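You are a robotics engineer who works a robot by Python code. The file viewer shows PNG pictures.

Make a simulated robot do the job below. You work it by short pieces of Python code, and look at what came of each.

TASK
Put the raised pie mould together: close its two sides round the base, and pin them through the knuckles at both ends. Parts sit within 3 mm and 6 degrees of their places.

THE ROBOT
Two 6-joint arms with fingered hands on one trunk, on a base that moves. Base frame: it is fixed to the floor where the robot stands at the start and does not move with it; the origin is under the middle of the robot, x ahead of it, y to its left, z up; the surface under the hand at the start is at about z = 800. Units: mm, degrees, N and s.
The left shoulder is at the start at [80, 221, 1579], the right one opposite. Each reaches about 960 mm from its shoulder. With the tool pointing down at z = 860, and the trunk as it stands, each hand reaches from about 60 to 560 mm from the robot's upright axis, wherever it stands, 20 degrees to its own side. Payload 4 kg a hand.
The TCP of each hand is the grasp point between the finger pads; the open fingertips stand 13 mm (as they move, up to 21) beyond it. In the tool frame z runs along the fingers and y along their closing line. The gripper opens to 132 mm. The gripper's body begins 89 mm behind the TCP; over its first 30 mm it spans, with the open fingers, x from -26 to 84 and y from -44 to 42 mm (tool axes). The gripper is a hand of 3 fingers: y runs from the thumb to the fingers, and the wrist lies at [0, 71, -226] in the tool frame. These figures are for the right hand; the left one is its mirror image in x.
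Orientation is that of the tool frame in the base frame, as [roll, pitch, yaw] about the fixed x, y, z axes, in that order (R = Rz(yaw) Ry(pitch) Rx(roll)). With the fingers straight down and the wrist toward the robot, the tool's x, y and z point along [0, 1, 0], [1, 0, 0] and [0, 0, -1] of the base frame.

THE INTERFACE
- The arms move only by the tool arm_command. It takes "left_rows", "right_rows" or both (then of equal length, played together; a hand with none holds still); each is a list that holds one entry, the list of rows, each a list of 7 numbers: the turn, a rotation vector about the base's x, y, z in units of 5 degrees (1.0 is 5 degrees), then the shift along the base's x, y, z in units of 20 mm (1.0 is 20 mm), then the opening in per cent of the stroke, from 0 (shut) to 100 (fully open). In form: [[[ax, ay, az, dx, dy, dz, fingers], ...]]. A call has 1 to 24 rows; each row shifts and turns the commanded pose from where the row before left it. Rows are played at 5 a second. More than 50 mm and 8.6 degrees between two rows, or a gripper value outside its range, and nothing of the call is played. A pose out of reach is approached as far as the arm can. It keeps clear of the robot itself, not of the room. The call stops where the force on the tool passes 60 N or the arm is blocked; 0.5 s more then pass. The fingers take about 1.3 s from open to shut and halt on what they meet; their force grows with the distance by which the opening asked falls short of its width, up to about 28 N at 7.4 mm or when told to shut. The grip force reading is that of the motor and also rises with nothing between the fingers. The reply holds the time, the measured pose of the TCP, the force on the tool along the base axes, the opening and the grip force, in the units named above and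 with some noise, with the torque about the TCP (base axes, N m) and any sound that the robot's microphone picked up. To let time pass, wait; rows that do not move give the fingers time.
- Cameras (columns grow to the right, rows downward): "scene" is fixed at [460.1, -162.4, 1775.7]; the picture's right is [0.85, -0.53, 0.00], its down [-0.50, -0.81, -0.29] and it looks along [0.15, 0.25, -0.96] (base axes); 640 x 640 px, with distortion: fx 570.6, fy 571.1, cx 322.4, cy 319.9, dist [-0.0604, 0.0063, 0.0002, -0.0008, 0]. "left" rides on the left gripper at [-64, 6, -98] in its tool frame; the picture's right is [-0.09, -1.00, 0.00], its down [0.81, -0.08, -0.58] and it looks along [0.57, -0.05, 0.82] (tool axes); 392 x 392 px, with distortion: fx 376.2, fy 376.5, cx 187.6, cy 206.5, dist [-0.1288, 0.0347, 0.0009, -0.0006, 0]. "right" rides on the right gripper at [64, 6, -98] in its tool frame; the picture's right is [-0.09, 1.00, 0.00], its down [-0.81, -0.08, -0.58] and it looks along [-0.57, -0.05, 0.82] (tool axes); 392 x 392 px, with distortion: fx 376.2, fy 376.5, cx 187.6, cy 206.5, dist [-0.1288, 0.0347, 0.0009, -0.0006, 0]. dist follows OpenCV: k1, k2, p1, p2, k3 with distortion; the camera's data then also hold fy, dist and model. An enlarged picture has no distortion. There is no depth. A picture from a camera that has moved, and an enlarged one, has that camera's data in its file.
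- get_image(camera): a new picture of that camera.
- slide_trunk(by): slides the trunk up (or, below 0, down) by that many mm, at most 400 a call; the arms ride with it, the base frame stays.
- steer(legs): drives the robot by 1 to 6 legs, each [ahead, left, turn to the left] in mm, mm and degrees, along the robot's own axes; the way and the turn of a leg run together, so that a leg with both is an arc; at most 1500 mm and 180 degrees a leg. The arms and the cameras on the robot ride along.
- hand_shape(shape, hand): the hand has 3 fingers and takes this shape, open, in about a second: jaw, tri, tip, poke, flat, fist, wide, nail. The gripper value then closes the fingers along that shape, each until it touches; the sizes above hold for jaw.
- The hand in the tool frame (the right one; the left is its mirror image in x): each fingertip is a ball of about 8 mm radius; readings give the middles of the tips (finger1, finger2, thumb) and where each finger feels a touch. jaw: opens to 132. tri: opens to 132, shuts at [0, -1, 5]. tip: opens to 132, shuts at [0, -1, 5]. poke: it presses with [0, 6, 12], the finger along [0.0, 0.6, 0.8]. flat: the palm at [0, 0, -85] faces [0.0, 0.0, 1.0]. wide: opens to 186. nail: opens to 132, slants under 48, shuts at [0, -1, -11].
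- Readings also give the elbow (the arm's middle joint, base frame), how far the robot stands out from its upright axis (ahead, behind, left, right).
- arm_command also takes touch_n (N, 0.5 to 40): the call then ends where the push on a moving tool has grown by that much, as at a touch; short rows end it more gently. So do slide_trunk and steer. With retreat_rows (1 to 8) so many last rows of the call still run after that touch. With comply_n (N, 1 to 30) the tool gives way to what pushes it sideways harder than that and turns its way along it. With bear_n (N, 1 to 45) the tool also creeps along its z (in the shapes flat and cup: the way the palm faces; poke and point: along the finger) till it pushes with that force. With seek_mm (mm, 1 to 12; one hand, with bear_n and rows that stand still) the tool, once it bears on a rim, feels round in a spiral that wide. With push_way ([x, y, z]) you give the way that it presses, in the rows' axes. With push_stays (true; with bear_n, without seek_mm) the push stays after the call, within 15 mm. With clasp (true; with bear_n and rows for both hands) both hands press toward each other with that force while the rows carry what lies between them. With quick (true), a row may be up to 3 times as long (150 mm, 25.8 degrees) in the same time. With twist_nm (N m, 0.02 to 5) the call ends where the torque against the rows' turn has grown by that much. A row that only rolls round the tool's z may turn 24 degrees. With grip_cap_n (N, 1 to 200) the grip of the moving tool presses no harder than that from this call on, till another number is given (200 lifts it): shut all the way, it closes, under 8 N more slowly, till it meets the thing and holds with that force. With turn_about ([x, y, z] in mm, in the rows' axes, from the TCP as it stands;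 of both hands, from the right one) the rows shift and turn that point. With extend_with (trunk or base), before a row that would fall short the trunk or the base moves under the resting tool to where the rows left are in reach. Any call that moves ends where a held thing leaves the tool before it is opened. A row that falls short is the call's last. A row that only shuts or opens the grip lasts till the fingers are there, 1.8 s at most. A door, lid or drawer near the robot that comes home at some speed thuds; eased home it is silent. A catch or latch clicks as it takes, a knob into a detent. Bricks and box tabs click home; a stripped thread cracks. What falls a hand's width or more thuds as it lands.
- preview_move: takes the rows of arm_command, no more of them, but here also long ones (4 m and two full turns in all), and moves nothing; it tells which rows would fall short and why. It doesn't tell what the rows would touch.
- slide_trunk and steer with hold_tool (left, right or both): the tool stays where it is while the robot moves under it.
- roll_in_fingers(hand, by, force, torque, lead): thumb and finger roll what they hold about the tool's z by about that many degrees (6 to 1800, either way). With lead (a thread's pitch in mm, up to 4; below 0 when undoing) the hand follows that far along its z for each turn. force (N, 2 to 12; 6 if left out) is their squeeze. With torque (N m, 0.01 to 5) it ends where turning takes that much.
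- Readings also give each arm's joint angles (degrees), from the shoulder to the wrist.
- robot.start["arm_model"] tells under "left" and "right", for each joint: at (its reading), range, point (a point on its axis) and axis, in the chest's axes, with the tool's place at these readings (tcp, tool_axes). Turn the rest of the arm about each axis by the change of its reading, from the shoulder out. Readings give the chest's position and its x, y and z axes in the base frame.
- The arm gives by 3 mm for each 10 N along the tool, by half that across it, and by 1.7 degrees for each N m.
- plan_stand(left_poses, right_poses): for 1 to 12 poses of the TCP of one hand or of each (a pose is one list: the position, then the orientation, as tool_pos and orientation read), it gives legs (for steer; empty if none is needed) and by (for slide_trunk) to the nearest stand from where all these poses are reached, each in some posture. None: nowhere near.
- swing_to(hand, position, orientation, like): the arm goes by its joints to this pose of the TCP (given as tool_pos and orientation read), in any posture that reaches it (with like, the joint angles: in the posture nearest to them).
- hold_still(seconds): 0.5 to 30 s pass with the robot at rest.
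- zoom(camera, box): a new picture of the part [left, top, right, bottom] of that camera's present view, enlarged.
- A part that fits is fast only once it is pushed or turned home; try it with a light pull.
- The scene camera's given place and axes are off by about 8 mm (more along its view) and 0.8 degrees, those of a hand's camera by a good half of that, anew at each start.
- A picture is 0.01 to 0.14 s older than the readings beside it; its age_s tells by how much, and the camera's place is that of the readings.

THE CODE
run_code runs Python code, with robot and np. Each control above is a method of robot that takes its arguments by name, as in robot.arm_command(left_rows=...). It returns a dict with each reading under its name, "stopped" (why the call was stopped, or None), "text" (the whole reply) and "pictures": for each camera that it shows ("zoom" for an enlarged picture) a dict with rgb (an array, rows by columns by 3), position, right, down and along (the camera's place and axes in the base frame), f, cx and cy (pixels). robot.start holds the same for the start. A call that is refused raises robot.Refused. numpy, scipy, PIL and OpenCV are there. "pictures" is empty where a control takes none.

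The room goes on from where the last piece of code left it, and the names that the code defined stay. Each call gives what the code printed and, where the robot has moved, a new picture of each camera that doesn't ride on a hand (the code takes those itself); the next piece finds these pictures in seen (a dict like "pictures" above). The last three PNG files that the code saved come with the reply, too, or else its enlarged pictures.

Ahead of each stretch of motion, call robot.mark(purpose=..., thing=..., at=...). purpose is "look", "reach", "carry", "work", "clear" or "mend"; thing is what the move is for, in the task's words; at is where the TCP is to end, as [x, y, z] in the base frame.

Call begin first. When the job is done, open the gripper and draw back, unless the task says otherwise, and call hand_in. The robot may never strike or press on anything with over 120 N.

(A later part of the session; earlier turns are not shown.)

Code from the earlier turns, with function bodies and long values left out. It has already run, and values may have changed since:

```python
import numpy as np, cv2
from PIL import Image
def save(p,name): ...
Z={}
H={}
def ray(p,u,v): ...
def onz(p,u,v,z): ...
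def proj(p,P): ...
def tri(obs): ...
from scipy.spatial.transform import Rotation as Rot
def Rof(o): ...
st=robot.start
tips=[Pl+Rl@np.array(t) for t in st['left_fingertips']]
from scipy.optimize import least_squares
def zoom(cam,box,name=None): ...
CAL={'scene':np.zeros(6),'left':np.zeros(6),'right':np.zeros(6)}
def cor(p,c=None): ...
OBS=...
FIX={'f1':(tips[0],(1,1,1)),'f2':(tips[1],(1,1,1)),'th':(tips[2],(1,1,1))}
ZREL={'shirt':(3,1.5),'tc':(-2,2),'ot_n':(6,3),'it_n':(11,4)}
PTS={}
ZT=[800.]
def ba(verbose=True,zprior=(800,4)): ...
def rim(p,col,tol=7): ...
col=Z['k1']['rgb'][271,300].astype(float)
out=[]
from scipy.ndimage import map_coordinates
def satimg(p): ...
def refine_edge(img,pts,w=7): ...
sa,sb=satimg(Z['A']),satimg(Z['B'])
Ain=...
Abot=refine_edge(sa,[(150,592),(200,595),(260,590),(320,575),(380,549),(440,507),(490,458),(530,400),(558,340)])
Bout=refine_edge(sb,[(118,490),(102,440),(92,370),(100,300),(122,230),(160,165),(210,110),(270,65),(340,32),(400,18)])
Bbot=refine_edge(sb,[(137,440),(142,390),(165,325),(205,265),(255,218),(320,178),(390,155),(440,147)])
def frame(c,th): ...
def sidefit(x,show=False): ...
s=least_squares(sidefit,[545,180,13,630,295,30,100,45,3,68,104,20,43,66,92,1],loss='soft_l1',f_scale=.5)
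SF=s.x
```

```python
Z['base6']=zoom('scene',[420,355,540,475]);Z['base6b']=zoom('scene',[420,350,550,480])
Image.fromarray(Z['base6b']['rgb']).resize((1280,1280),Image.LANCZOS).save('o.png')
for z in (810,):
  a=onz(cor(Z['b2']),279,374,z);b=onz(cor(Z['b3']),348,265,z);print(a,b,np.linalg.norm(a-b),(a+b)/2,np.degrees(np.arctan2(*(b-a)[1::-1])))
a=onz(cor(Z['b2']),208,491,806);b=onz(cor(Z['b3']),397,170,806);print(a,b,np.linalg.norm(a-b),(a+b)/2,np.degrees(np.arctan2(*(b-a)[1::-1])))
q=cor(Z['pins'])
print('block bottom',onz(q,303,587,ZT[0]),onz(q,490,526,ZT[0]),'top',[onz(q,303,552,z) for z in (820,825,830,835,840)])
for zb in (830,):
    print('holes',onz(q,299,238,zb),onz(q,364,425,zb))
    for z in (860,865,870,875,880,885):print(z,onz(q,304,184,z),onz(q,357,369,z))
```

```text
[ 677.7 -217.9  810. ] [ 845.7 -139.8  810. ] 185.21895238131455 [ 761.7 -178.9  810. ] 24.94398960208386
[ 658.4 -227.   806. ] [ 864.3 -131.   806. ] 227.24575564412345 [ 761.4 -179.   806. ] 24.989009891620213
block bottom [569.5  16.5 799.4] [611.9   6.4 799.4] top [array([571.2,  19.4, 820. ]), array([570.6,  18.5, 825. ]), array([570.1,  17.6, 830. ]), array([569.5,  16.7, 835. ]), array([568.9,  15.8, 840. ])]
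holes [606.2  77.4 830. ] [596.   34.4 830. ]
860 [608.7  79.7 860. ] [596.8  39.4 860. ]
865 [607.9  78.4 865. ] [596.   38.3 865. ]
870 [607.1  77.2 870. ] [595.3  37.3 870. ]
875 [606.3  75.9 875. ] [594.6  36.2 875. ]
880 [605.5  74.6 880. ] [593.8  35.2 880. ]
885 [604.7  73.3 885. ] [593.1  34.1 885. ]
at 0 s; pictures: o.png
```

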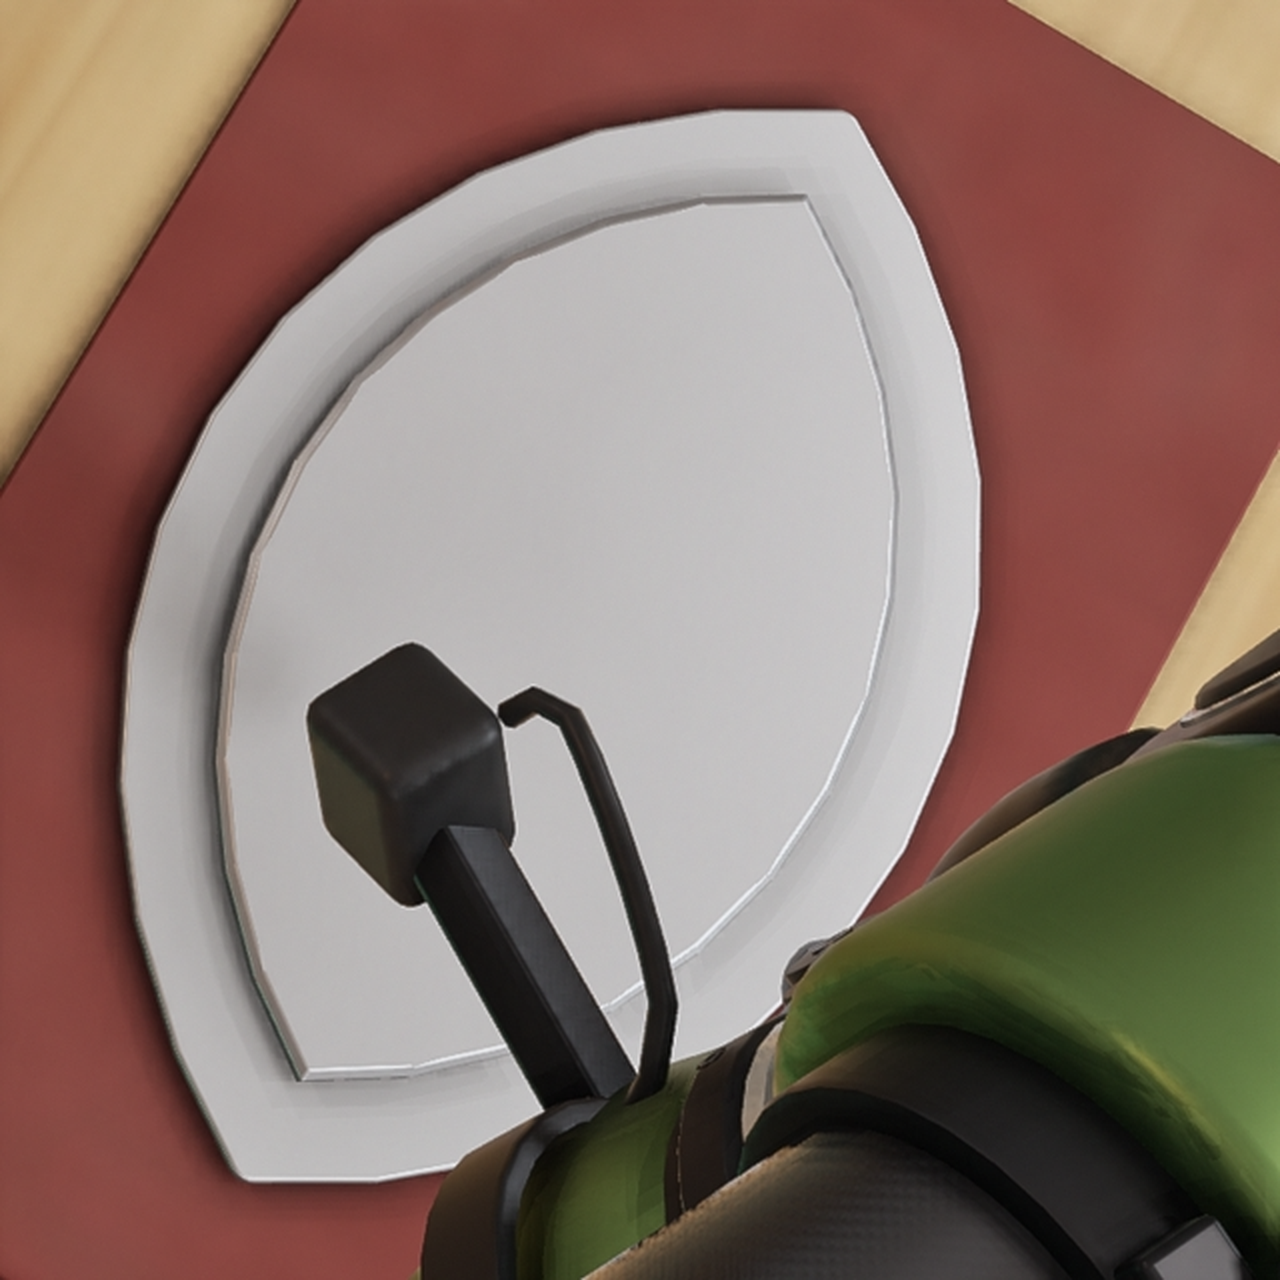

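```python
q=cor(Z['base6b'])
CB=np.array([761.5,-179.0,0]);TH=25.0
o,aM,nM=frame(CB,TH)
for nm,z,P in [('plat',811,[(705,200),(510,262),(357,382),(255,555),(222,765),(262,965),(412,1070),(680,963),(770,873),(868,692),(895,495),(853,290)]),('fl',806,[(720,110),(480,172),(280,322),(160,525),(120,790),(175,1050),(380,1182),(950,742),(980,480),(915,222)])]:
    X=np.array([onz(q,u/2,v/2,z)-CB for u,v in P]);la=X@aM;ln=X@nM
    print(nm,np.hypot(la,np.abs(ln)+54.7))
AM=st['arm_model'];IDX=[0,1,3,4,5,6]
def fk(h,qj):
    m=AM[h];R=np.eye(3);t=np.zeros(3);pts=[]
    for k,i in enumerate(IDX):
        ax=np.array(m['axis'][i]);ax=ax/np.linalg.norm(ax);p=np.array(m['point'][i])
        pts.append(R@p+t)
        Ri=Rot.from_rotvec(ax*np.radians(qj[k]-m['at'][i])).as_matrix()
        t=t+R@(p-Ri@p);R=R@Ri
    return R@np.array(m['tcp'])+t,R@np.array(m['tool_axes']).T,pts
def ik(h,P,R,stand,q0=None):
    x,y,hd,cz=stand;Rb=Rot.from_euler('z',hd,degrees=True).as_matrix()
    Pc=Rb.T@(np.array(P)-[x,y,cz])-[6.7,0,0];Rc=Rb.T@R
    rg=np.array([AM[h]['range'][i] for i in IDX])
    if q0 is None:q0=[0,20,60,0,-70,0]
    def f(qj):
        p,r,_=fk(h,qj);return np.r_[p-Pc,200*Rot.from_matrix(r@Rc.T).as_rotvec()]
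    s=least_squares(f,np.clip(q0,rg[:,0]+.1,rg[:,1]-.1),bounds=(rg[:,0],rg[:,1]))
    return s.x,np.linalg.norm(s.fun)
def Rdown(ydir):  # tool y points along azimuth ydir
    return Rof([180,0,ydir+90])
def mid(c,th,s):
    o,a,n=frame(c,th);return o+s*56.9*n
gA=mid(SF[0:2],SF[2],-1);gB=mid(SF[3:5],SF[5],1);pA=mid(CB,TH,-1);pB=mid(CB,TH,1)
print(gA,gB,pA,pB)
kN=CB-105*aM;kF=CB+105*aM
def standuv(u,v,hd,cz): return (*(u*aM+v*nM)[:2],hd,cz)
def up(P,z): return np.array([P[0],P[1],z])
def test(stand):
    print('stand',np.array(stand))
    for h,nm,P,yd in [('right','gA',up(gA,855),SF[2]-90),('right','pA',up(pA,860),TH-90),('right','gA+',up(gA,855),SF[2]+90),('right','pA+',up(pA,860),TH+90),
        ('left','gB',up(gB,855),SF[5]+90),('left','pB',up(pB,860),TH+90),('left','gB-',up(gB,855),SF[5]-90),('left','pB-',up(pB,860),TH-90),
        ('right','pin',[600,55,950],TH+90),('right','kN',up(kN,880),TH+90),('right','kF',up(kF,880),TH+90),('right','pin-',[600,55,950],TH-90),('right','kN-',up(kN,880),TH-90),('right','kF-',up(kF,880),TH-90),('left','kF',up(kF,880),TH+90),('left','kN',up(kN,880),TH+90)]:
        best=min((ik(h,P,Rdown(yd),stand,[0,20,60,a,-70,b]) for a,b in [(0,0),(0,90),(0,-90)]),key=lambda r:round(r[1],1))
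        print(h,nm,best[0],round(best[1],1))
test(standuv(25,-330,25,1300))
```

```text
plat [107.9 107.8 108.1 108.3 108.1 107.3 107.8 107.9 107.4 107.3 107.4 107.8]
fl [125.3 125.  125.1 125.1 125.3 126.  125.8 124.7 124.5 125.6]
[567.  142.9   0. ] [601.6 350.6   0. ] [ 785.5 -230.6    0. ] [ 737.5 -127.4    0. ]
stand [ 162.1 -288.5   25.  1300. ]
right gA [-38.9  35.9  70.5  27.2 -76.8 137.3] 0.0
right pA [   6.8   23.8   91.4   44.  -113.4  102.1] 0.0
right gA+ [ -47.    66.6   12.1  -23.4 -109.7  -37.4] 7.8
right pA+ [  -9.    24.2   90.8  -44.3 -114.6 -100.4] 0.0
left gB [  22.7   43.9   56.1   40.2 -109.9   82.1] 0.0
left pB [-26.   32.   78.1  35.4 -90.  122.5] 0.0
left gB- [   9.8   37.8   67.   -40.2  -97.7 -104.2] 0.0
left pB- [-37.2  51.6  40.5 145.  115.  116.4] 21.6
right pin [ -42.4   38.9   74.8  -43.3 -115.   -77.7] 90.7
right kN [ -18.3    6.7  115.8  -46.3 -115.   -99.6] 44.3
right kF [ -12.6   43.9   60.2  -41.5 -109.   -89.8] 0.0
right pin- [ -30.9   33.1   92.3   34.2 -100.1  134.9] 0.0
right kN- [   0.5    9.   116.    45.7 -115.   114. ] 6.3
right kF- [   0.4   40.9   65.6   41.3 -103.   100.7] 0.0
left kF [-26.4  59.6  30.   37.1 -73.3 110.7] 0.0
left kN [-37.   23.9  94.8  31.  -91.7 135.7] 0.0
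at 0 s; pictures: none, as the robot has not moved
```

```python
import itertools,time
POS=[('right',up(gA,855),SF[2]-90),('right',up(gA,900),SF[2]-90),('right',up(pA,860),TH-90),('right',up(pA,900),TH-90),
     ('left',up(gB,855),SF[5]+90),('left',up(gB,900),SF[5]+90),('left',up(pB,860),TH+90),('left',up(pB,900),TH+90),
     ('right',[600,55,870],-50),('right',[600,55,960],-50),('right',up(kF,880),TH-90),('right',up(kF,960),TH-90),('right',up(kN,880),TH-90),('right',up(kN,960),TH-90)]
for h in ('left','right'): AM[h]['range0']=AM[h].get('range0',[list(r) for r in AM[h]['range']])
def margin(stand,POS,show=False):
    ms=[]
    for h,P,yd in POS:
        AM[h]['range'][5]=[-150,150]
        qj,e=ik(h,P,Rdown(yd),stand,[0,30,70,35,-95,110])
        AM[h]['range'][5]=[-115,115]
        m=min(115-abs(qj[4]),(qj[2]-15)/2,172-abs(qj[5]))-e
        if show:print(h,np.array(P),yd,qj,round(e,1),round(m,1))
        ms.append(m)
    return min(ms)
t0=time.time();res=[]
for u,v,hd,cz in itertools.product([0,30],[-400,-330,-260],[10,25],[1320,1370,1420]):
    res.append((margin(standuv(u,v,hd,cz),POS),u,v,hd,cz))
    if time.time()-t0>50:break
for r in sorted(res,reverse=True)[:8]:print(np.array(r))
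r=max(res);margin(standuv(*r[1:]),POS,True)
```

```text
[   2.8   30.  -400.    25.  1370. ]
[   2.8   30.  -330.    25.  1420. ]
[   0.   30. -330.   10. 1370.]
[  -1.8    0.  -260.    25.  1420. ]
[  -1.9    0.  -330.    25.  1370. ]
[  -3.   30. -330.   25. 1370.]
[  -3.1   30.  -400.    25.  1320. ]
[  -3.2   30.  -260.    25.  1420. ]
right [567.  142.9 855. ] -72.47291944447134 [-44.2  45.   42.4  28.3 -57.6 132.7] 0.0 13.7
right [567.  142.9 900. ] -72.47291944447134 [-44.2  44.   51.7  26.3 -65.  137.1] 0.0 18.4
right [ 785.5 -230.6  860. ] -65.0 [  -1.    19.8   85.4   40.9 -101.1  100.8] 0.0 13.9
right [ 785.5 -230.6  900. ] -65.0 [  -1.    21.1   90.2   41.9 -105.7  105. ] 0.0 9.3
left [601.6 350.6 855. ] 118.85547773067505 [ 28.5  55.5  22.1  35.9 -95.7  63.2] 0.0 3.6
left [601.6 350.6 900. ] 118.85547773067505 [  28.5   50.8   39.    37.2 -105.5   70.6] 0.0 9.5
left [ 737.5 -127.4  860. ] 115.0 [-19.4  24.7  78.   37.4 -87.9 113.1] 0.0 27.1
left [ 737.5 -127.4  900. ] 115.0 [-19.4  25.8  83.   37.4 -92.7 116.8] 0.0 22.3
right [600  55 870] -50 [-36.4  34.6  63.5  37.2 -83.  111.8] 0.0 24.2
right [600  55 960] -50 [-36.3  37.   74.4  37.  -93.7 119.9] 0.0 21.3
right [ 856.7 -134.6  880. ] -65.0 [ -6.2  39.4  56.7  39.7 -90.9  98.8] 0.0 20.9
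right [ 856.7 -134.6  960. ] -65.0 [  -6.2   41.    67.1   40.5 -100.1  106.6] 0.0 14.9
right [ 666.3 -223.4  880. ] -65.0 [  -9.4    5.7  108.1   40.5 -102.4  112.6] 0.0 12.6
right [ 666.3 -223.4  960. ] -65.0 [  -9.4   10.7  116.2   43.3 -112.2  121.8] 0.0 2.8
at 0 s; pictures: none, as the robot has not moved
```

```python
STAND=standuv(28,-365,25,1385)
print(margin(STAND,POS))
LAST={k:v for k,v in st.items()}
def upd(r):
    LAST.update({k:v for k,v in r.items() if k!='pictures'});return r
def pose(h): return np.array(LAST[h+'_tool_pos'],float),Rof(LAST[h+'_orientation'])
def brief(r,hs=('left','right')):
    print('t',r.get('t'),'stopped',r['stopped'])
    for h in hs:
        if h+'_tool_pos' in r: print(' ',h,r[h+'_tool_pos'],r[h+'_orientation'],'F',r[h+'_ft_force'],'M',r[h+'_moment'],'gap',r[h+'_finger_gap'],r[h+'_finger_force'],'q',r.get(h+'_joint angles'))
th=np.radians(25)
d=Rot.from_euler('z',-th/2).apply([STAND[0]-0.1,STAND[1]-1.5,0])/(np.sin(th/2)/(th/2))
print(d)
robot.mark(purpose='reach',thing='the two sides of the mould',at=[float(gA[0]),float(gA[1]),855.])
r=upd(robot.steer(legs=[[float(d[0]),float(d[1]),25.]]))
print(r['text'])
```

```text
1.6867771398332445
[ 106.8 -354.5    0. ]
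t: 2.3
left_tool_pos: [753.5, 169.2, 1049.0]
left_orientation: [151.6, -0.2, 114.7]
left_ft_force: [0.1, -0.3, 0.4]
left_moment: [0.0, 0.02, -0.02]
left_finger_gap: 132.1
left_finger_force: 0.2
left_shape: jaw
left_fingertips: [[-12.0, 74.6, 4.6], [12.1, 73.9, 6.0], [-0.2, -75.3, 4.0]]
left_joint angles: [0.1, 36.5, 0.0, 57.0, 0.0, -104.7, -0.1]
left_elbow: [392.9, 5.2, 1299.9]
right_tool_pos: [865.5, -294.9, 1002.2]
right_orientation: [-179.8, -0.2, 114.6]
right_ft_force: [0.3, 0.7, -0.7]
right_moment: [-0.03, 0.01, 0.01]
right_finger_gap: 131.8
right_finger_force: 0.1
right_shape: jaw
right_fingertips: [[11.6, 74.1, 4.6], [-11.7, 74.2, 5.6], [0.2, -75.3, 4.1]]
right_joint angles: [2.4, 46.7, 0.0, 29.5, -1.7, -116.1, -2.5]
right_elbow: [625.8, -387.2, 1348.0]
trunk travel left (down, up): [-831.0, 9.0]
robot x, y, heading: [180.9, -335.1, 24.9]
stands out: [808.0, 290.0, 290.0, 301.0]
chest position: [192.7, -334.9, 1578.5]
chest axes: [[0.9085, 0.4179, -0.0049], [-0.4179, 0.9085, 0.0034], [0.0059, -0.001, 1.0]]
at 2 s; pictures: scene
```

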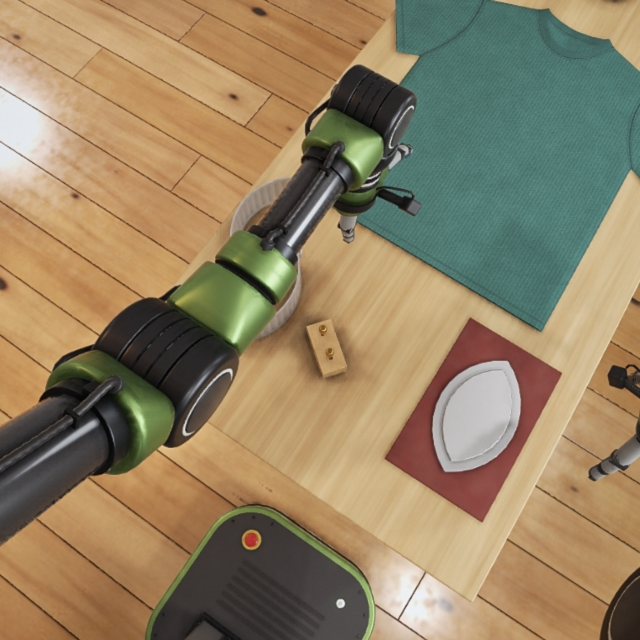

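```python
def grab(cam,name=None,scale=2):
    r=robot.get_image(camera=cam);p=r['pictures'][cam];p['cam']=cam
    if name: Image.fromarray(p['rgb']).resize((p['rgb'].shape[1]*scale,)*2,Image.LANCZOS).save(name+'.png')
    return p
def tipsw(h):
    P,R=pose(h);return [P+R@np.array(t) for t in LAST[h+'_fingertips']]
def circ(im,p,X,rad=8,col=(255,0,0)):
    q=cor(p);uv=proj(q,X)[0];d=(X-q['position'])@q['along']
    cv2.circle(im,tuple(int(round(x*8)) for x in uv),int(8*rad*q['f']/d),col,1,cv2.LINE_AA,3);return uv
T1={h:tipsw(h) for h in('left','right')}
Z['t1r']=zoom('scene',[570,430,640,500]);Z['t1l']=zoom('scene',[315,190,385,260])
a=Z['t1r']['rgb'].copy();b=Z['t1l']['rgb'].copy()
print(circ(a,Z['t1r'],T1['right'][2]),circ(b,Z['t1l'],T1['left'][2]))
Image.fromarray(np.hstack([a,b])).save('o.png')
H['l1']=grab('left','left');H['r1']=grab('right','right')
def rows_to(h,way,grip0=None,step=36,astep=7.,n=None,start=None):
    """way: list of (P,R,grip); smooth path with eased ends"""
    from scipy.interpolate import PchipInterpolator
    from scipy.spatial.transform import Slerp
    P0,R0=start if start is not None else CMD[h][:2]
    g0=CMD[h][2] if grip0 is None else grip0
    Ps=[np.array(P0,float)]+[np.array(w[0],float) for w in way];Rs=[R0]+[w[1] for w in way];gs=[g0]+[w[2] for w in way]
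    L=[max(np.linalg.norm(Ps[i+1]-Ps[i])/step,np.degrees(Rot.from_matrix(Rs[i+1]@Rs[i].T).magnitude())/astep,1e-3) for i in range(len(way))]
    s=np.r_[0,np.cumsum(L)]
    if n is None: n=int(np.ceil(s[-1]))+1 if s[-1]>1 else 2
    w=np.ones(n)
    if n>=6: w[0]=w[-1]=.4;w[1]=w[-2]=.85
    elif n>=3: w[0]=w[-1]=.7
    ss=np.minimum(np.r_[0,np.cumsum(w)]/w.sum()*s[-1],s[-1])
    PP=PchipInterpolator(s,np.array(Ps))(ss);RR=Slerp(s,Rot.from_matrix(np.array(Rs)))(ss);gg=np.interp(ss,s,gs)
    rows=[[*(np.degrees((RR[i+1]*RR[i].inv()).as_rotvec())/5),*((PP[i+1]-PP[i])/20),float(gg[i+1])] for i in range(n)]
    return [[float(x) for x in r] for r in rows]
CMD={h:(*pose(h),100.) for h in('left','right')}
RgA=Rdown(SF[2]-90);RgB=Rdown(SF[5]+90)
rr=rows_to('right',[(up(gA,1110),RgA,35)],n=18);rl=rows_to('left',[(up(gB,1110),RgB,35)],n=18)
print(np.abs(rr).max(0),np.abs(rl).max(0))
print(robot.preview_move(left_rows=[rl],right_rows=[rr])['text'])
```

```text
[248.7 371.7] [321.8 423.9]
[ 0.   0.   1.2  0.9  1.3  0.3 98.4] [ 0.4  0.1  1.1  0.5  0.5  0.2 98.4]
right hand would fall short: row 1, 2, 3, 4, 5, 6, 7, 8, 9, 10, 11 (row 1: joint 5 at its end (1 is at the shoulder); short by 7.0 mm and 1.0 degrees; the last pose is in reach with the trunk moved by -250.0 mm; with extend_with the robot looks for a place from which the rows are in reach)
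left fingertips at the last pose, as now bent (base frame): [[573.0, 423.0, 1105.0], [552.0, 411.0, 1105.0], [635.0, 287.0, 1106.0]]
right fingertips at the last pose, as now bent (base frame): [[596.0, 76.0, 1107.0], [573.0, 69.0, 1107.0], [539.0, 215.0, 1108.0]]
at 2 s; pictures: scene, o.png, left.png, right.png
```

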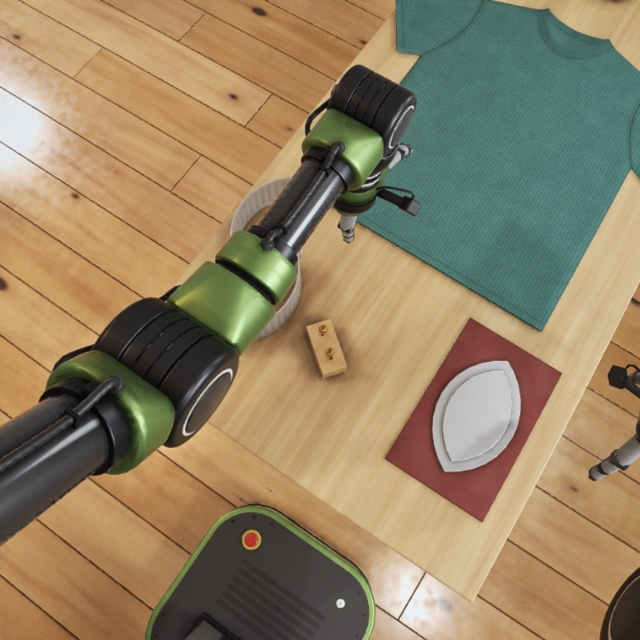

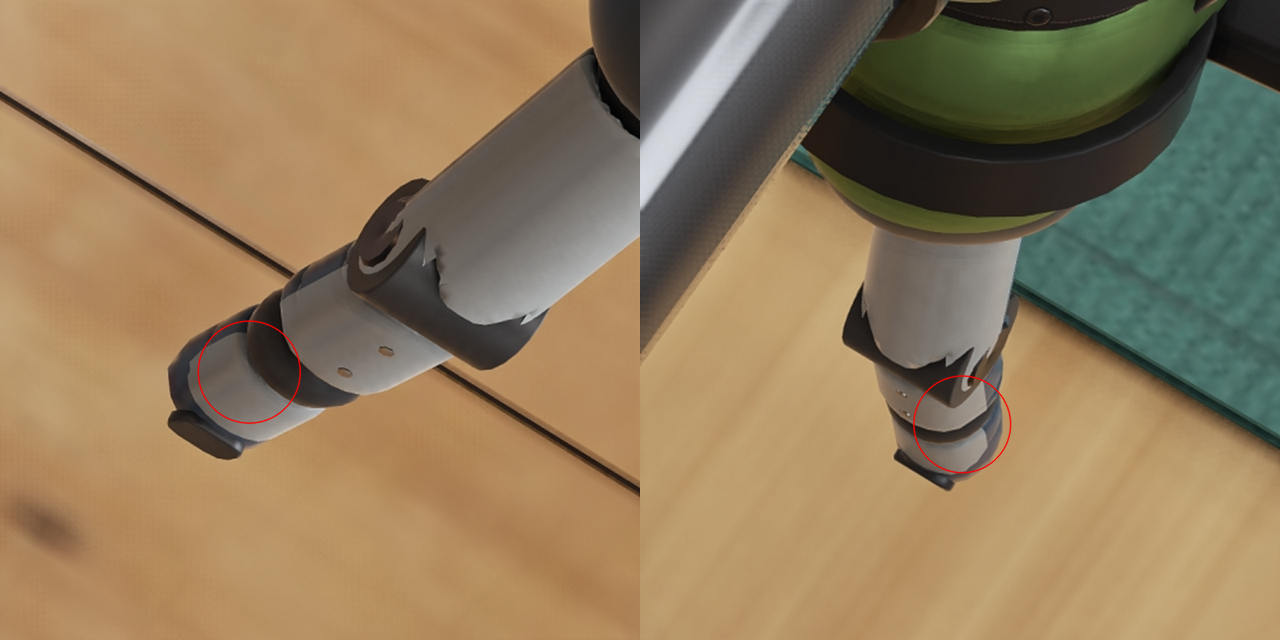

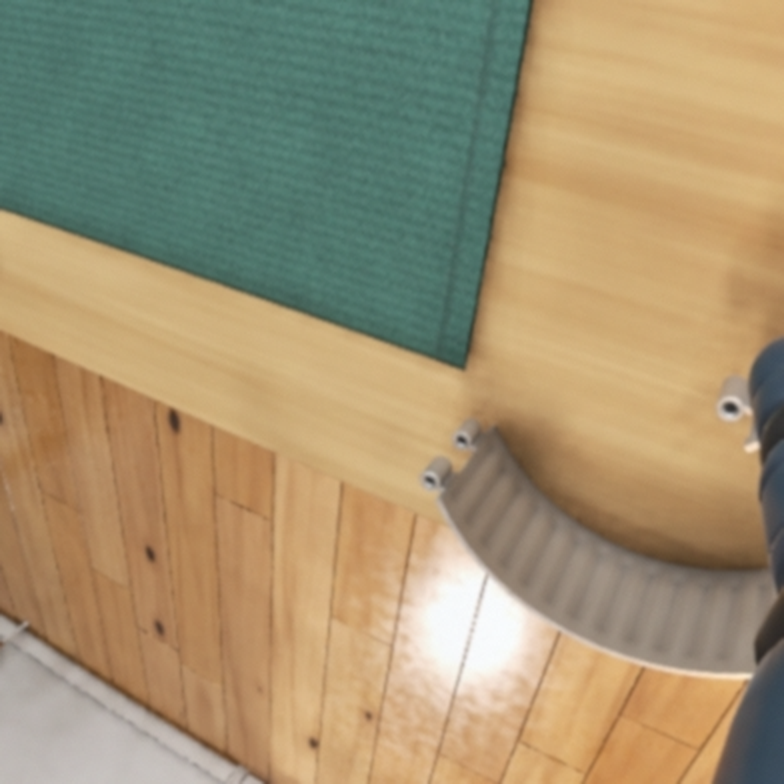

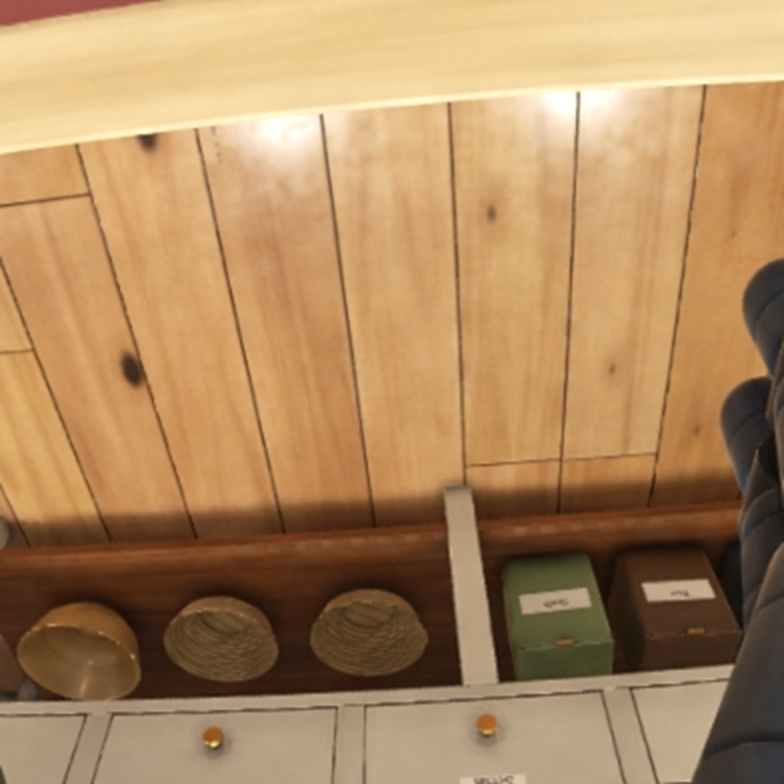

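```python
Z['l1a']=zoom('left',[195,165,275,255],'l1a');Z['l1b']=zoom('left',[325,170,391,236],'l1b')
def tilt(R,deg): return R@Rot.from_euler('x',deg,degrees=True).as_matrix()
S1=(180.9,-335.1,24.9,1578.5)
for P,yd,tl in [([865,-295,1002],24.6,0),([855,-250,1005],-5,-4),([855,-250,1005],-5,4),([835,-190,1012],-35,0),([835,-190,1012],-35,-3),([790,-110,1030],-60,0),([680,20,1070],-68,0)]:
    print(P,yd,tl,ik('right',P,tilt(Rdown(yd),tl),S1,[0,40,40,20,-100,50]))
rr=rows_to('right',[([858,-255,1003],tilt(Rdown(-5),-5),85),([835,-185,1012],tilt(Rdown(-38),-3),70),([790,-110,1030],Rdown(-62),60)],n=15)
print(np.abs(rr).max(0))
print(robot.preview_move(right_rows=[rr])['text'])
```

```text
[865, -295, 1002] 24.6 0 (array([   2.9,   51.6,   18.9,   -1.8, -110.6,   -2.6]), np.float64(8.715554177042825e-14))
[855, -250, 1005] -5 -4 (array([   1.2,   42.8,   37.1,   17.7, -111.7,   30.6]), np.float64(2.6195869591722687e-13))
[855, -250, 1005] -5 4 (array([   2.6,   55. ,   12.1,   19.4, -105.3,   26. ]), np.float64(7.848091758837143))
[835, -190, 1012] -35 0 (array([  -1.5,   41. ,   40.9,   35.2, -101.5,   62.6]), np.float64(2.589091070087345e-13))
[835, -190, 1012] -35 -3 (array([  -2.5,   39.2,   44.8,   33. , -101.4,   64. ]), np.float64(1.8723865576048502e-13))
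[790, -110, 1030] -60 0 (array([ -9.7,  33.2,  57.6,  39.9, -87.9,  94.2]), np.float64(3.7117028775245567e-13))
[680, 20, 1070] -68 0 (array([-26.9,  32.9,  65. ,  34.9, -77.9, 118.5]), np.float64(1.168054941467503e-12))
[ 0.1  0.2  1.3  0.6  1.   0.3 98.7]
every row is in reach
right fingertips at the last pose, as now bent (base frame): [[830.0, -169.0, 1027.0], [809.0, -180.0, 1027.0], [750.0, -43.0, 1028.0]]
at 2 s; pictures: scene, l1a.png, l1b.png
```

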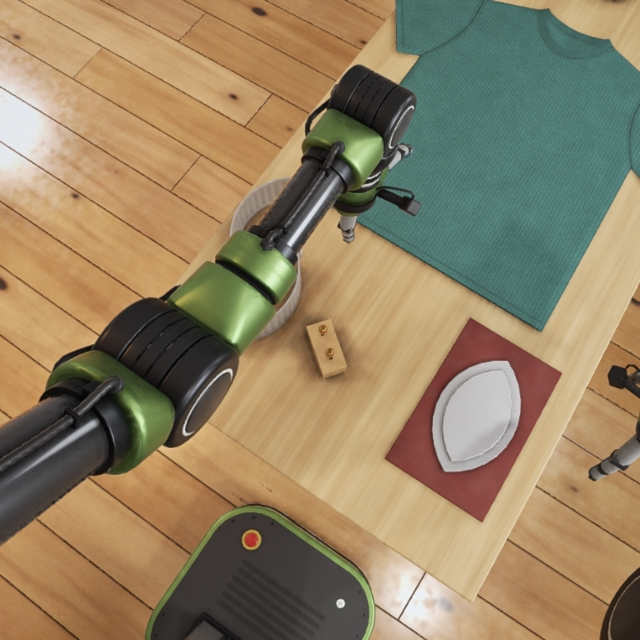

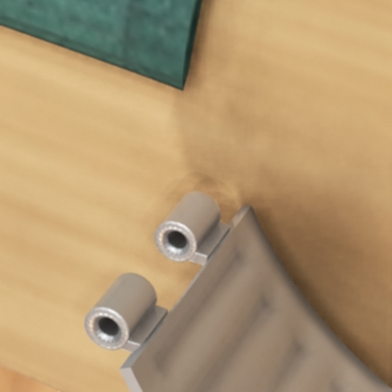

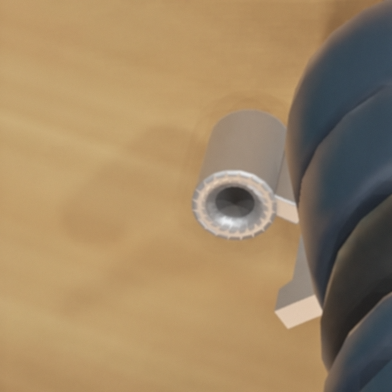

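```python
def endpose(h,rows):
    P,R=CMD[h][0].copy(),CMD[h][1].copy()
    for r in rows:
        P=P+20*np.array(r[3:6]);R=Rot.from_rotvec(np.radians(5*np.array(r[:3]))).as_matrix()@R
    return P,R,rows[-1][6]
def play(left=None,right=None,check=True,**kw):
    a={}
    if left is not None:a['left_rows']=[left]
    if right is not None:a['right_rows']=[right]
    if check:
        t=robot.preview_move(**a)['text']
        if 'fall short' in t: print('NOT PLAYED',t);return None
    r=upd(robot.arm_command(**a,**kw))
    for h,rows in(('left',left),('right',right)):
        if rows is not None:
            CMD[h]=endpose(h,rows)
            if r['stopped'] or any(k in kw for k in('bear_n','comply_n')): CMD[h]=(*pose(h),CMD[h][2])
    brief(r,[h for h,x in(('left',left),('right',right)) if x is not None])
    extra=[l for l in r['text'].split('\n') if not l.startswith(('left_','right_','t:','trunk travel','robot x','stands out','chest'))]
    if extra:print(extra)
    return r
Rl0=CMD['left'][1]
Rlm=(Rot.from_matrix(Rl0)*Rot.from_rotvec(0.62*(Rot.from_matrix(Rl0).inv()*Rot.from_matrix(RgB)).as_rotvec())).as_matrix()
rl=rows_to('left',[([665,280,1085],Rlm,60)],n=15)
robot.mark(purpose='reach',thing='the two sides of the mould',at=[float(gA[0]),float(gA[1]),855.])
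r=play(left=rl,right=rr)
print(CMD['left'][0],CMD['right'][0],LAST['chest position'])
H['l2']=grab('left','left');H['r2']=grab('right','right')
```

```text
t 6.6 stopped None
  left [660.5, 280.9, 1085.2] [169.5, 6.1, 173.2] F [0.4, -0.1, -0.4] M [-0.01, 0.06, -0.01] gap 79.5 0.0 q [16.3, 42.6, 0.0, 52.7, 25.5, -112.1, 46.7]
  right [786.2, -109.5, 1030.8] [179.9, 0.3, 28.1] F [0.0, 0.4, -0.3] M [-0.01, 0.01, 0.02] gap 76.9 0.1 q [-10.3, 31.6, 0.0, 61.4, 39.6, -87.9, 97.4]
["left joints allow a turn about the tool's z of: [10.0, -120.0]", "right joints allow a turn about the tool's z of: [70.0, -60.0]"]
[ 665.  280. 1085.] [ 790. -110. 1030.] [186.0, -330.9, 1578.7]
at 7 s; pictures: scene, left.png, right.png
```

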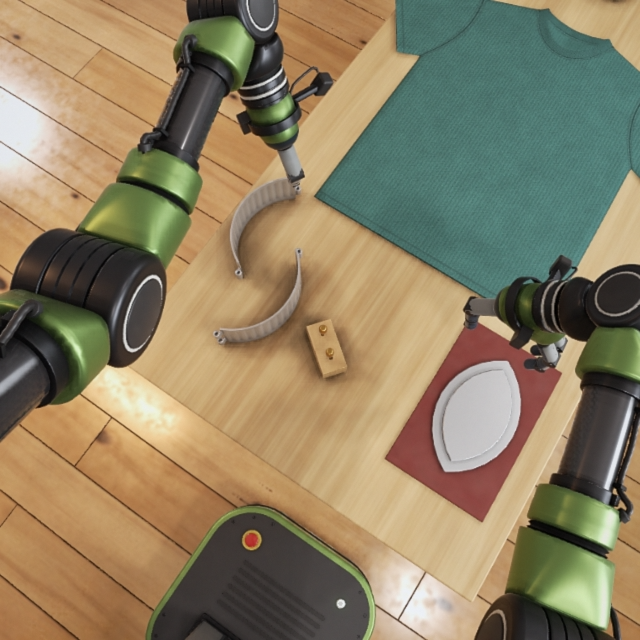

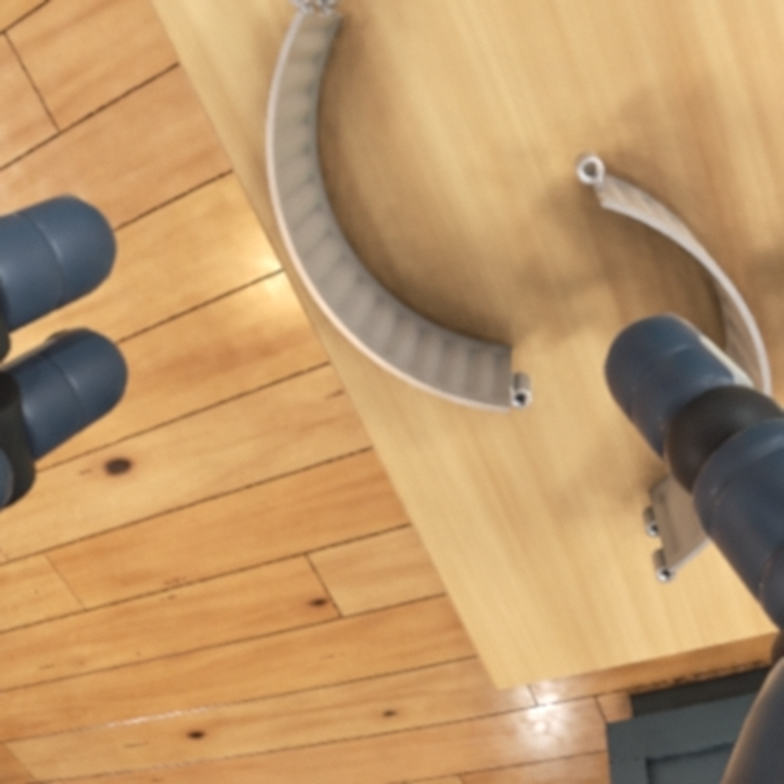

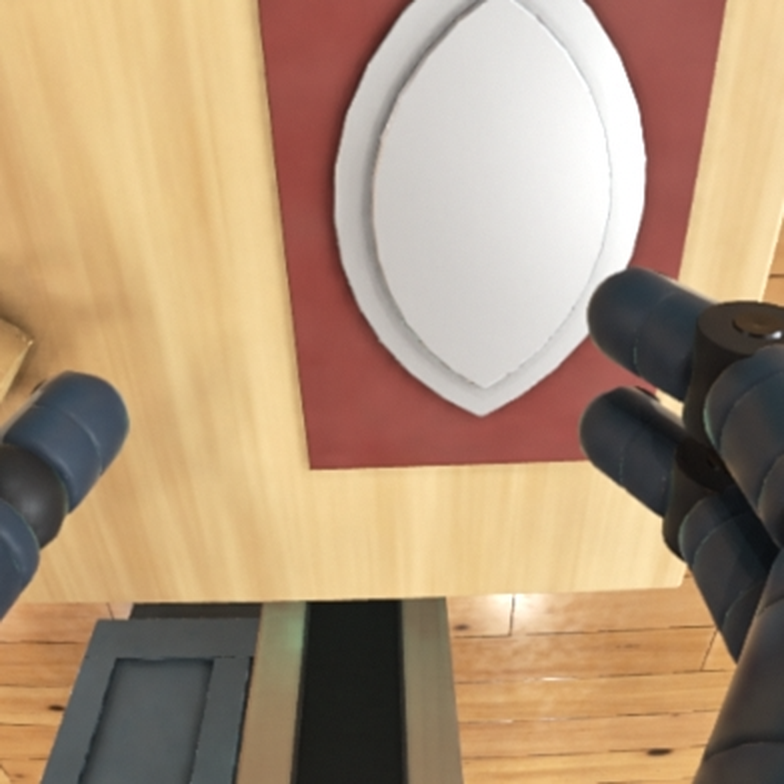

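```python
def mosaic(items,name,cols=3,size=392):
    ims=[]
    for lab,im in items:
        im=np.ascontiguousarray(im.copy())
        cv2.putText(im,lab,(4,14),cv2.FONT_HERSHEY_SIMPLEX,.45,(255,255,0),1,cv2.LINE_AA);ims.append(im)
    while len(ims)%cols: ims.append(np.zeros_like(ims[0]))
    Image.fromarray(np.vstack([np.hstack(ims[i:i+cols]) for i in range(0,len(ims),cols)])).save(name+'.png')
def zat(cam,uv,half=32):
    N=640 if cam=='scene' else 392
    u=int(np.clip(uv[0],half,N-half));v=int(np.clip(uv[1],half,N-half))
    return zoom(cam,[u-half,v-half,u+half,v+half])
it=[]
for k,cam,uv in [('l2As','left',(297,90)),('l2Bs','left',(257,192)),('l2Ad','left',(330,270)),('r2tip','right',(243,200)),('r2mat','right',(155,233)),('r2far','right',(252,30))]:
    Z[k]=zat(cam,uv);it.append((k,Z[k]['rgb']))
mosaic(it,'m1')
Z['s2mat']=zat('scene',(388,455),40);Z['s2mat2']=zat('scene',(482,515),40)
T2={h:tipsw(h) for h in('left','right')}
Z['t2r']=zoom('scene',[455,280,565,390]);Z['t2l']=zoom('scene',[265,150,335,220])
a=Z['t2r']['rgb'].copy();b=Z['t2l']['rgb'].copy()
print([circ(a,Z['t2r'],t) for t in T2['right']],circ(b,Z['t2l'],T2['left'][2]))
mosaic([('t2r',a),('t2l',b),('s2mat',Z['s2mat']['rgb']),('s2mat2',Z['s2mat2']['rgb'])],'m2',2)
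```

```text
[array([476.3, 399.9]), array([433.1, 482.4]), array([100.9, 251.2])] [275.6 284.4]
at 7 s; pictures: m1.png, m2.png
```

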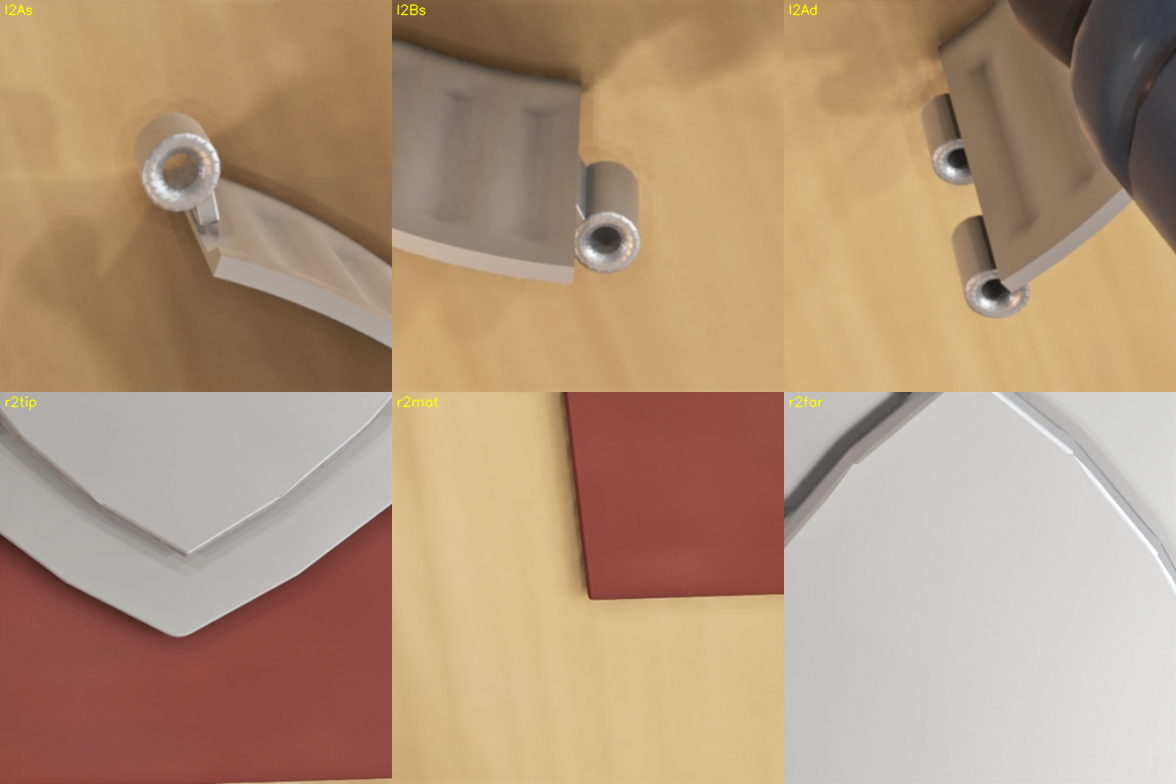

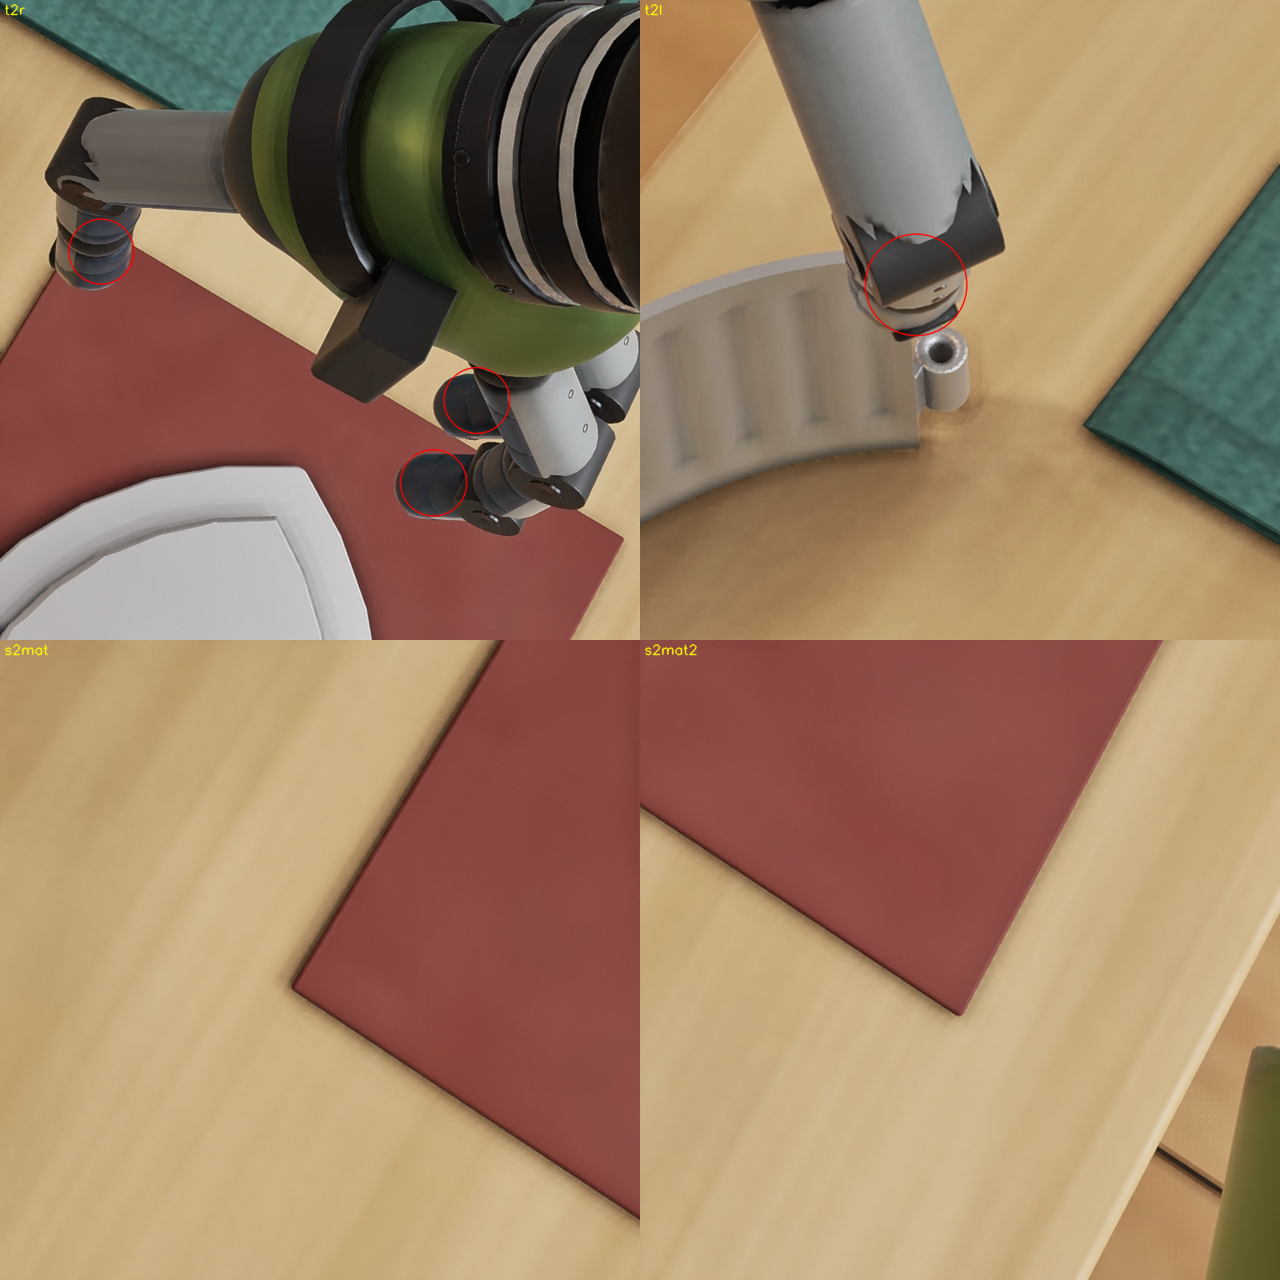

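```python
OBS=[o for o in OBS if o[0]!='it_n']
s_=.35
OBS+=[('As',Z['a2'],314,146,s_),('As',Z['l2As'],181,172,s_),('As',Z['l1b'],234,205,1.5),
('Bs',Z['b4'],355,505,s_),('Bs',Z['l2Bs'],215,242,s_),('Ad3',Z['k1'],149,305,s_),('Ad3',Z['l2Ad'],213,294,s_),('Ad1',Z['k1'],185,365,s_),('Ad1',Z['l2Ad'],174,161,.5),
('Bd1',Z['k3'],93,120,s_),('Bd1',Z['t2l'],301,351,s_),('Bd1',Z['l1a'],176,240,1.5),
('Asc',Z['a2'],274,126,s_),('Asc',Z['l2As'],213,275,s_),('Bsc',Z['b4'],362,392,s_),('Bsc',Z['l2Bs'],181,283,s_),('Bsb',Z['b4'],419,563,.5),('Bsb',Z['l2Bs'],188,81,.5),
('Adc',Z['k1'],181,254,s_),('Adc',Z['l2Ad'],229,293,s_),('Bdb',Z['k3'],146,86,.5),('Bdb',Z['t2l'],279,447,.5),
('it_n',Z['r2tip'],188,160,s_),('it_n',Z['b2'],279,374,s_),('it_n',Z['b1'],86,46,.5),('ot_n',Z['r2tip'],180,244,.5),
('mat1',Z['s2mat'],293,347,s_),('mat1',Z['r2mat'],199,207,s_),('mat2',Z['s2mat2'],320,375,s_),('mat2',Z['b1'],57,308,.5),
('v1',Z['r2far'],72,71,s_),('v1',Z['b3'],240,272,s_),('v2',Z['r2far'],288,60,s_),('v2',Z['b3'],398,368,.5),
('r2f1',Z['t2r'],466,406,1),('r2f2',Z['t2r'],428,486,1),('r2th',Z['t2r'],90,257,1),
('r2f1',H['r2'],637/2,317/2,.7),('r2f2',H['r2'],622/2,428/2,.7),('r2th',H['r2'],83/2,418/2,.7),
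('l2f1',H['l2'],66/2,243/2,.7),('l2f2',H['l2'],84/2,372/2,.7),('l2th',H['l2'],657/2,365/2,.7)]
for h in 'lr':
    for n,t in zip(('f1','f2','th'),T2['left' if h=='l' else 'right']): FIX[h+'2'+n]=(t,(.5,.5,.5))
ZREL.update({'Bsb':(0,.5),'Bdb':(0,.5),'mat1':(2.5,1.5),'mat2':(2.5,1.5)})
ba()
s=least_squares(sidefit,SF,loss='soft_l1',f_scale=.5);SF=s.x
print(dict(zip('cAx cAy thA cBx cBy thB Ri d t h Lk zk1 zk2 zk3 Le ye'.split(),s.x.round(1).tolist())))
```

```text
{'scene': array([-2.06, -1.73, -8.97,  1.09,  0.12, -0.31]), 'left': array([ 1.95,  7.17, -1.48, -0.08, -0.1 , -0.3 ]), 'right': array([ 5.13, -2.9 , -6.47,  0.02, -0.09, -0.21])} 802.7435203297207 22.29262888307932
Ad1 [451.63 163.24 827.67] [('s', array([-0.23, -0.09])), ('l', array([ 0.36, -0.29]))]
Ad3 [451.81 162.82 868.42] [('s', array([-0.05, -0.02])), ('l', array([ 0.04, -0.03]))]
Adc [461.59 163.95 880.25] [('s', array([0.17, 0.07])), ('l', array([-0.13,  0.11]))]
As [651.36 226.83 852.57] [('s', array([-0.09, -0.02])), ('l', array([ 0.05, -0.02])), ('l', array([-0.34, -0.62]))]
Asc [641.85 223.4  878.42] [('s', array([0.22, 0.03])), ('l', array([-0.12,  0.14]))]
Bd1 [721.8  352.21 826.18] [('l', array([0.  , 0.18])), ('s', array([0.08, 0.13])), ('l', array([-0.67, -0.86]))]
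Bdb [712.26 347.56 802.76] [('l', array([ 0.08, -0.28])), ('s', array([-0.15, -0.25]))]
Bs [538.39 247.74 851.17] [('s', array([0.37, 0.16])), ('l', array([-0.31,  0.24]))]
Bsb [546.73 253.6  802.78] [('s', array([0.28, 0.17])), ('l', array([-0.28,  0.15]))]
Bsc [545.96 252.64 880.07] [('s', array([-0.47, -0.21])), ('l', array([ 0.41, -0.31]))]
f1 [ 796.32  209.15 1079.64] [('s', array([-0.67,  0.03]))]
f2 [ 796.61  233.6  1078.38] [('s', array([-1.93,  1.99]))]
it_n [ 680.89 -216.74  814.1 ] [('r', array([-0.01, -0.04])), ('s', array([ 0.17, -0.11])), ('r', array([-0.41,  0.05]))]
l2f1 [ 677.85  326.41 1090.1 ] [('l', array([ 0.03, -0.2 ]))]
l2f2 [ 654.34  329.23 1087.91] [('l', array([-0.23,  0.29]))]
l2th [ 656.12  233.35 1072.38] [('l', array([0.39, 0.38]))]
mat1 [ 588.79 -155.96  805.37] [('s', array([0.06, 0.07])), ('r', array([-0.09, -0.02]))]
mat2 [ 668.9  -326.12  804.92] [('s', array([-0.11, -0.02])), ('r', array([0.19, 0.19]))]
ot_n [ 661.57 -226.1   808.47] [('s', array([-0.13,  0.15])), ('r', array([ 0.17, -0.19])), ('r', array([0.07, 0.05]))]
r2f1 [ 818.87 -145.5  1026.2 ] [('s', array([0.44, 0.26])), ('r', array([ 0.38, -0.65]))]
r2f2 [ 797.88 -156.2  1026.16] [('s', array([-0.45,  0.48])), ('r', array([0.15, 0.44]))]
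r2th [ 763.72  -67.05 1026.89] [('s', array([ 0.71, -0.31])), ('r', array([ 0.23, -0.01]))]
shirt [744.44 331.82 805.75] [('s', array([-0.09, -0.17])), ('l', array([ 0.06, -0.18]))]
tc [ 584.17 -416.86  800.98] [('s', array([-0.27,  0.18])), ('r', array([ 0.37, -0.09]))]
th [ 664.14  220.57 1008.07] [('s', array([-0.62, -0.74]))]
v1 [ 830.8  -129.84  815.84] [('r', array([-0.09, -0.01])), ('s', array([0.08, 0.05]))]
v2 [ 843.37 -156.37  815.63] [('r', array([0.1, 0. ])), ('s', array([-0.2, -0.1]))]
{'cAx': 551.6, 'cAy': 195.7, 'thA': 18.0, 'cBx': 629.8, 'cBy': 300.3, 'thB': 29.4, 'Ri': 110.0, 'd': 55.0, 't': 3.4, 'h': 73.5, 'Lk': 105.0, 'zk1': 24.1, 'zk2': 46.9, 'zk3': 64.1, 'Le': 95.1, 'ye': 0.6}
at 7 s; pictures: none, as the robot has not moved
```

```python
def sync(*hs):
    for h in hs or ('left','right'): CMD[h]=(*pose(h),CMD[h][2])
sync()
gA=mid(SF[0:2],SF[2],-1);gB=mid(SF[3:5],SF[5],1);RgA=Rdown(SF[2]-90);RgB=Rdown(SF[5]+90)
print(gA,gB)
rr=rows_to('right',[(up(gA,1115),RgA,30)],n=11);rl=rows_to('left',[(up(gB,1115),RgB,30)],n=11)
r=play(left=rl,right=rr)
if r is not None and not r['stopped']:
    r=upd(robot.slide_trunk(by=-190.));brief(r);print(LAST['chest position'])
    H['l3']=grab('left','left');H['r3']=grab('right','right')
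```

```text
[569.2 141.6   0. ] [601.8 349.8   0. ]
t 9.3 stopped None
  left [602.7, 352.5, 1114.6] [179.8, -0.4, -150.5] F [0.0, -0.5, 0.0] M [0.01, 0.01, 0.02] gap 40.0 0.1 q [27.0, 48.3, 0.0, 45.8, 38.2, -107.3, 75.3]
  right [566.3, 141.7, 1117.7] [179.9, -0.3, 17.9] F [-1.0, -0.5, 0.0] M [0.03, -0.02, -0.02] gap 39.1 0.1 q [-42.8, 41.3, 0.0, 59.1, 26.2, -69.8, 137.0]
["left joints allow a turn about the tool's z of: [30.0, -100.0]", "right joints allow a turn about the tool's z of: [30.0, -50.0]"]
t 12.3 stopped None
  left [601.6, 352.4, 925.4] [179.7, -0.3, -150.5] F [-0.7, -1.3, 0.0] M [0.02, 0.03, 0.0] gap 40.0 0.1 q [27.0, 48.6, 0.0, 45.1, 38.1, -107.0, 74.9]
  right [566.3, 141.4, 928.0] [179.9, -0.3, 18.0] F [0.0, -0.1, -0.7] M [-0.01, -0.01, 0.01] gap 39.1 0.1 q [-42.8, 41.3, 0.0, 58.9, 26.2, -69.6, 136.9]
[185.3, -329.9, 1389.5]
at 12 s; pictures: scene, left.png, right.png
```

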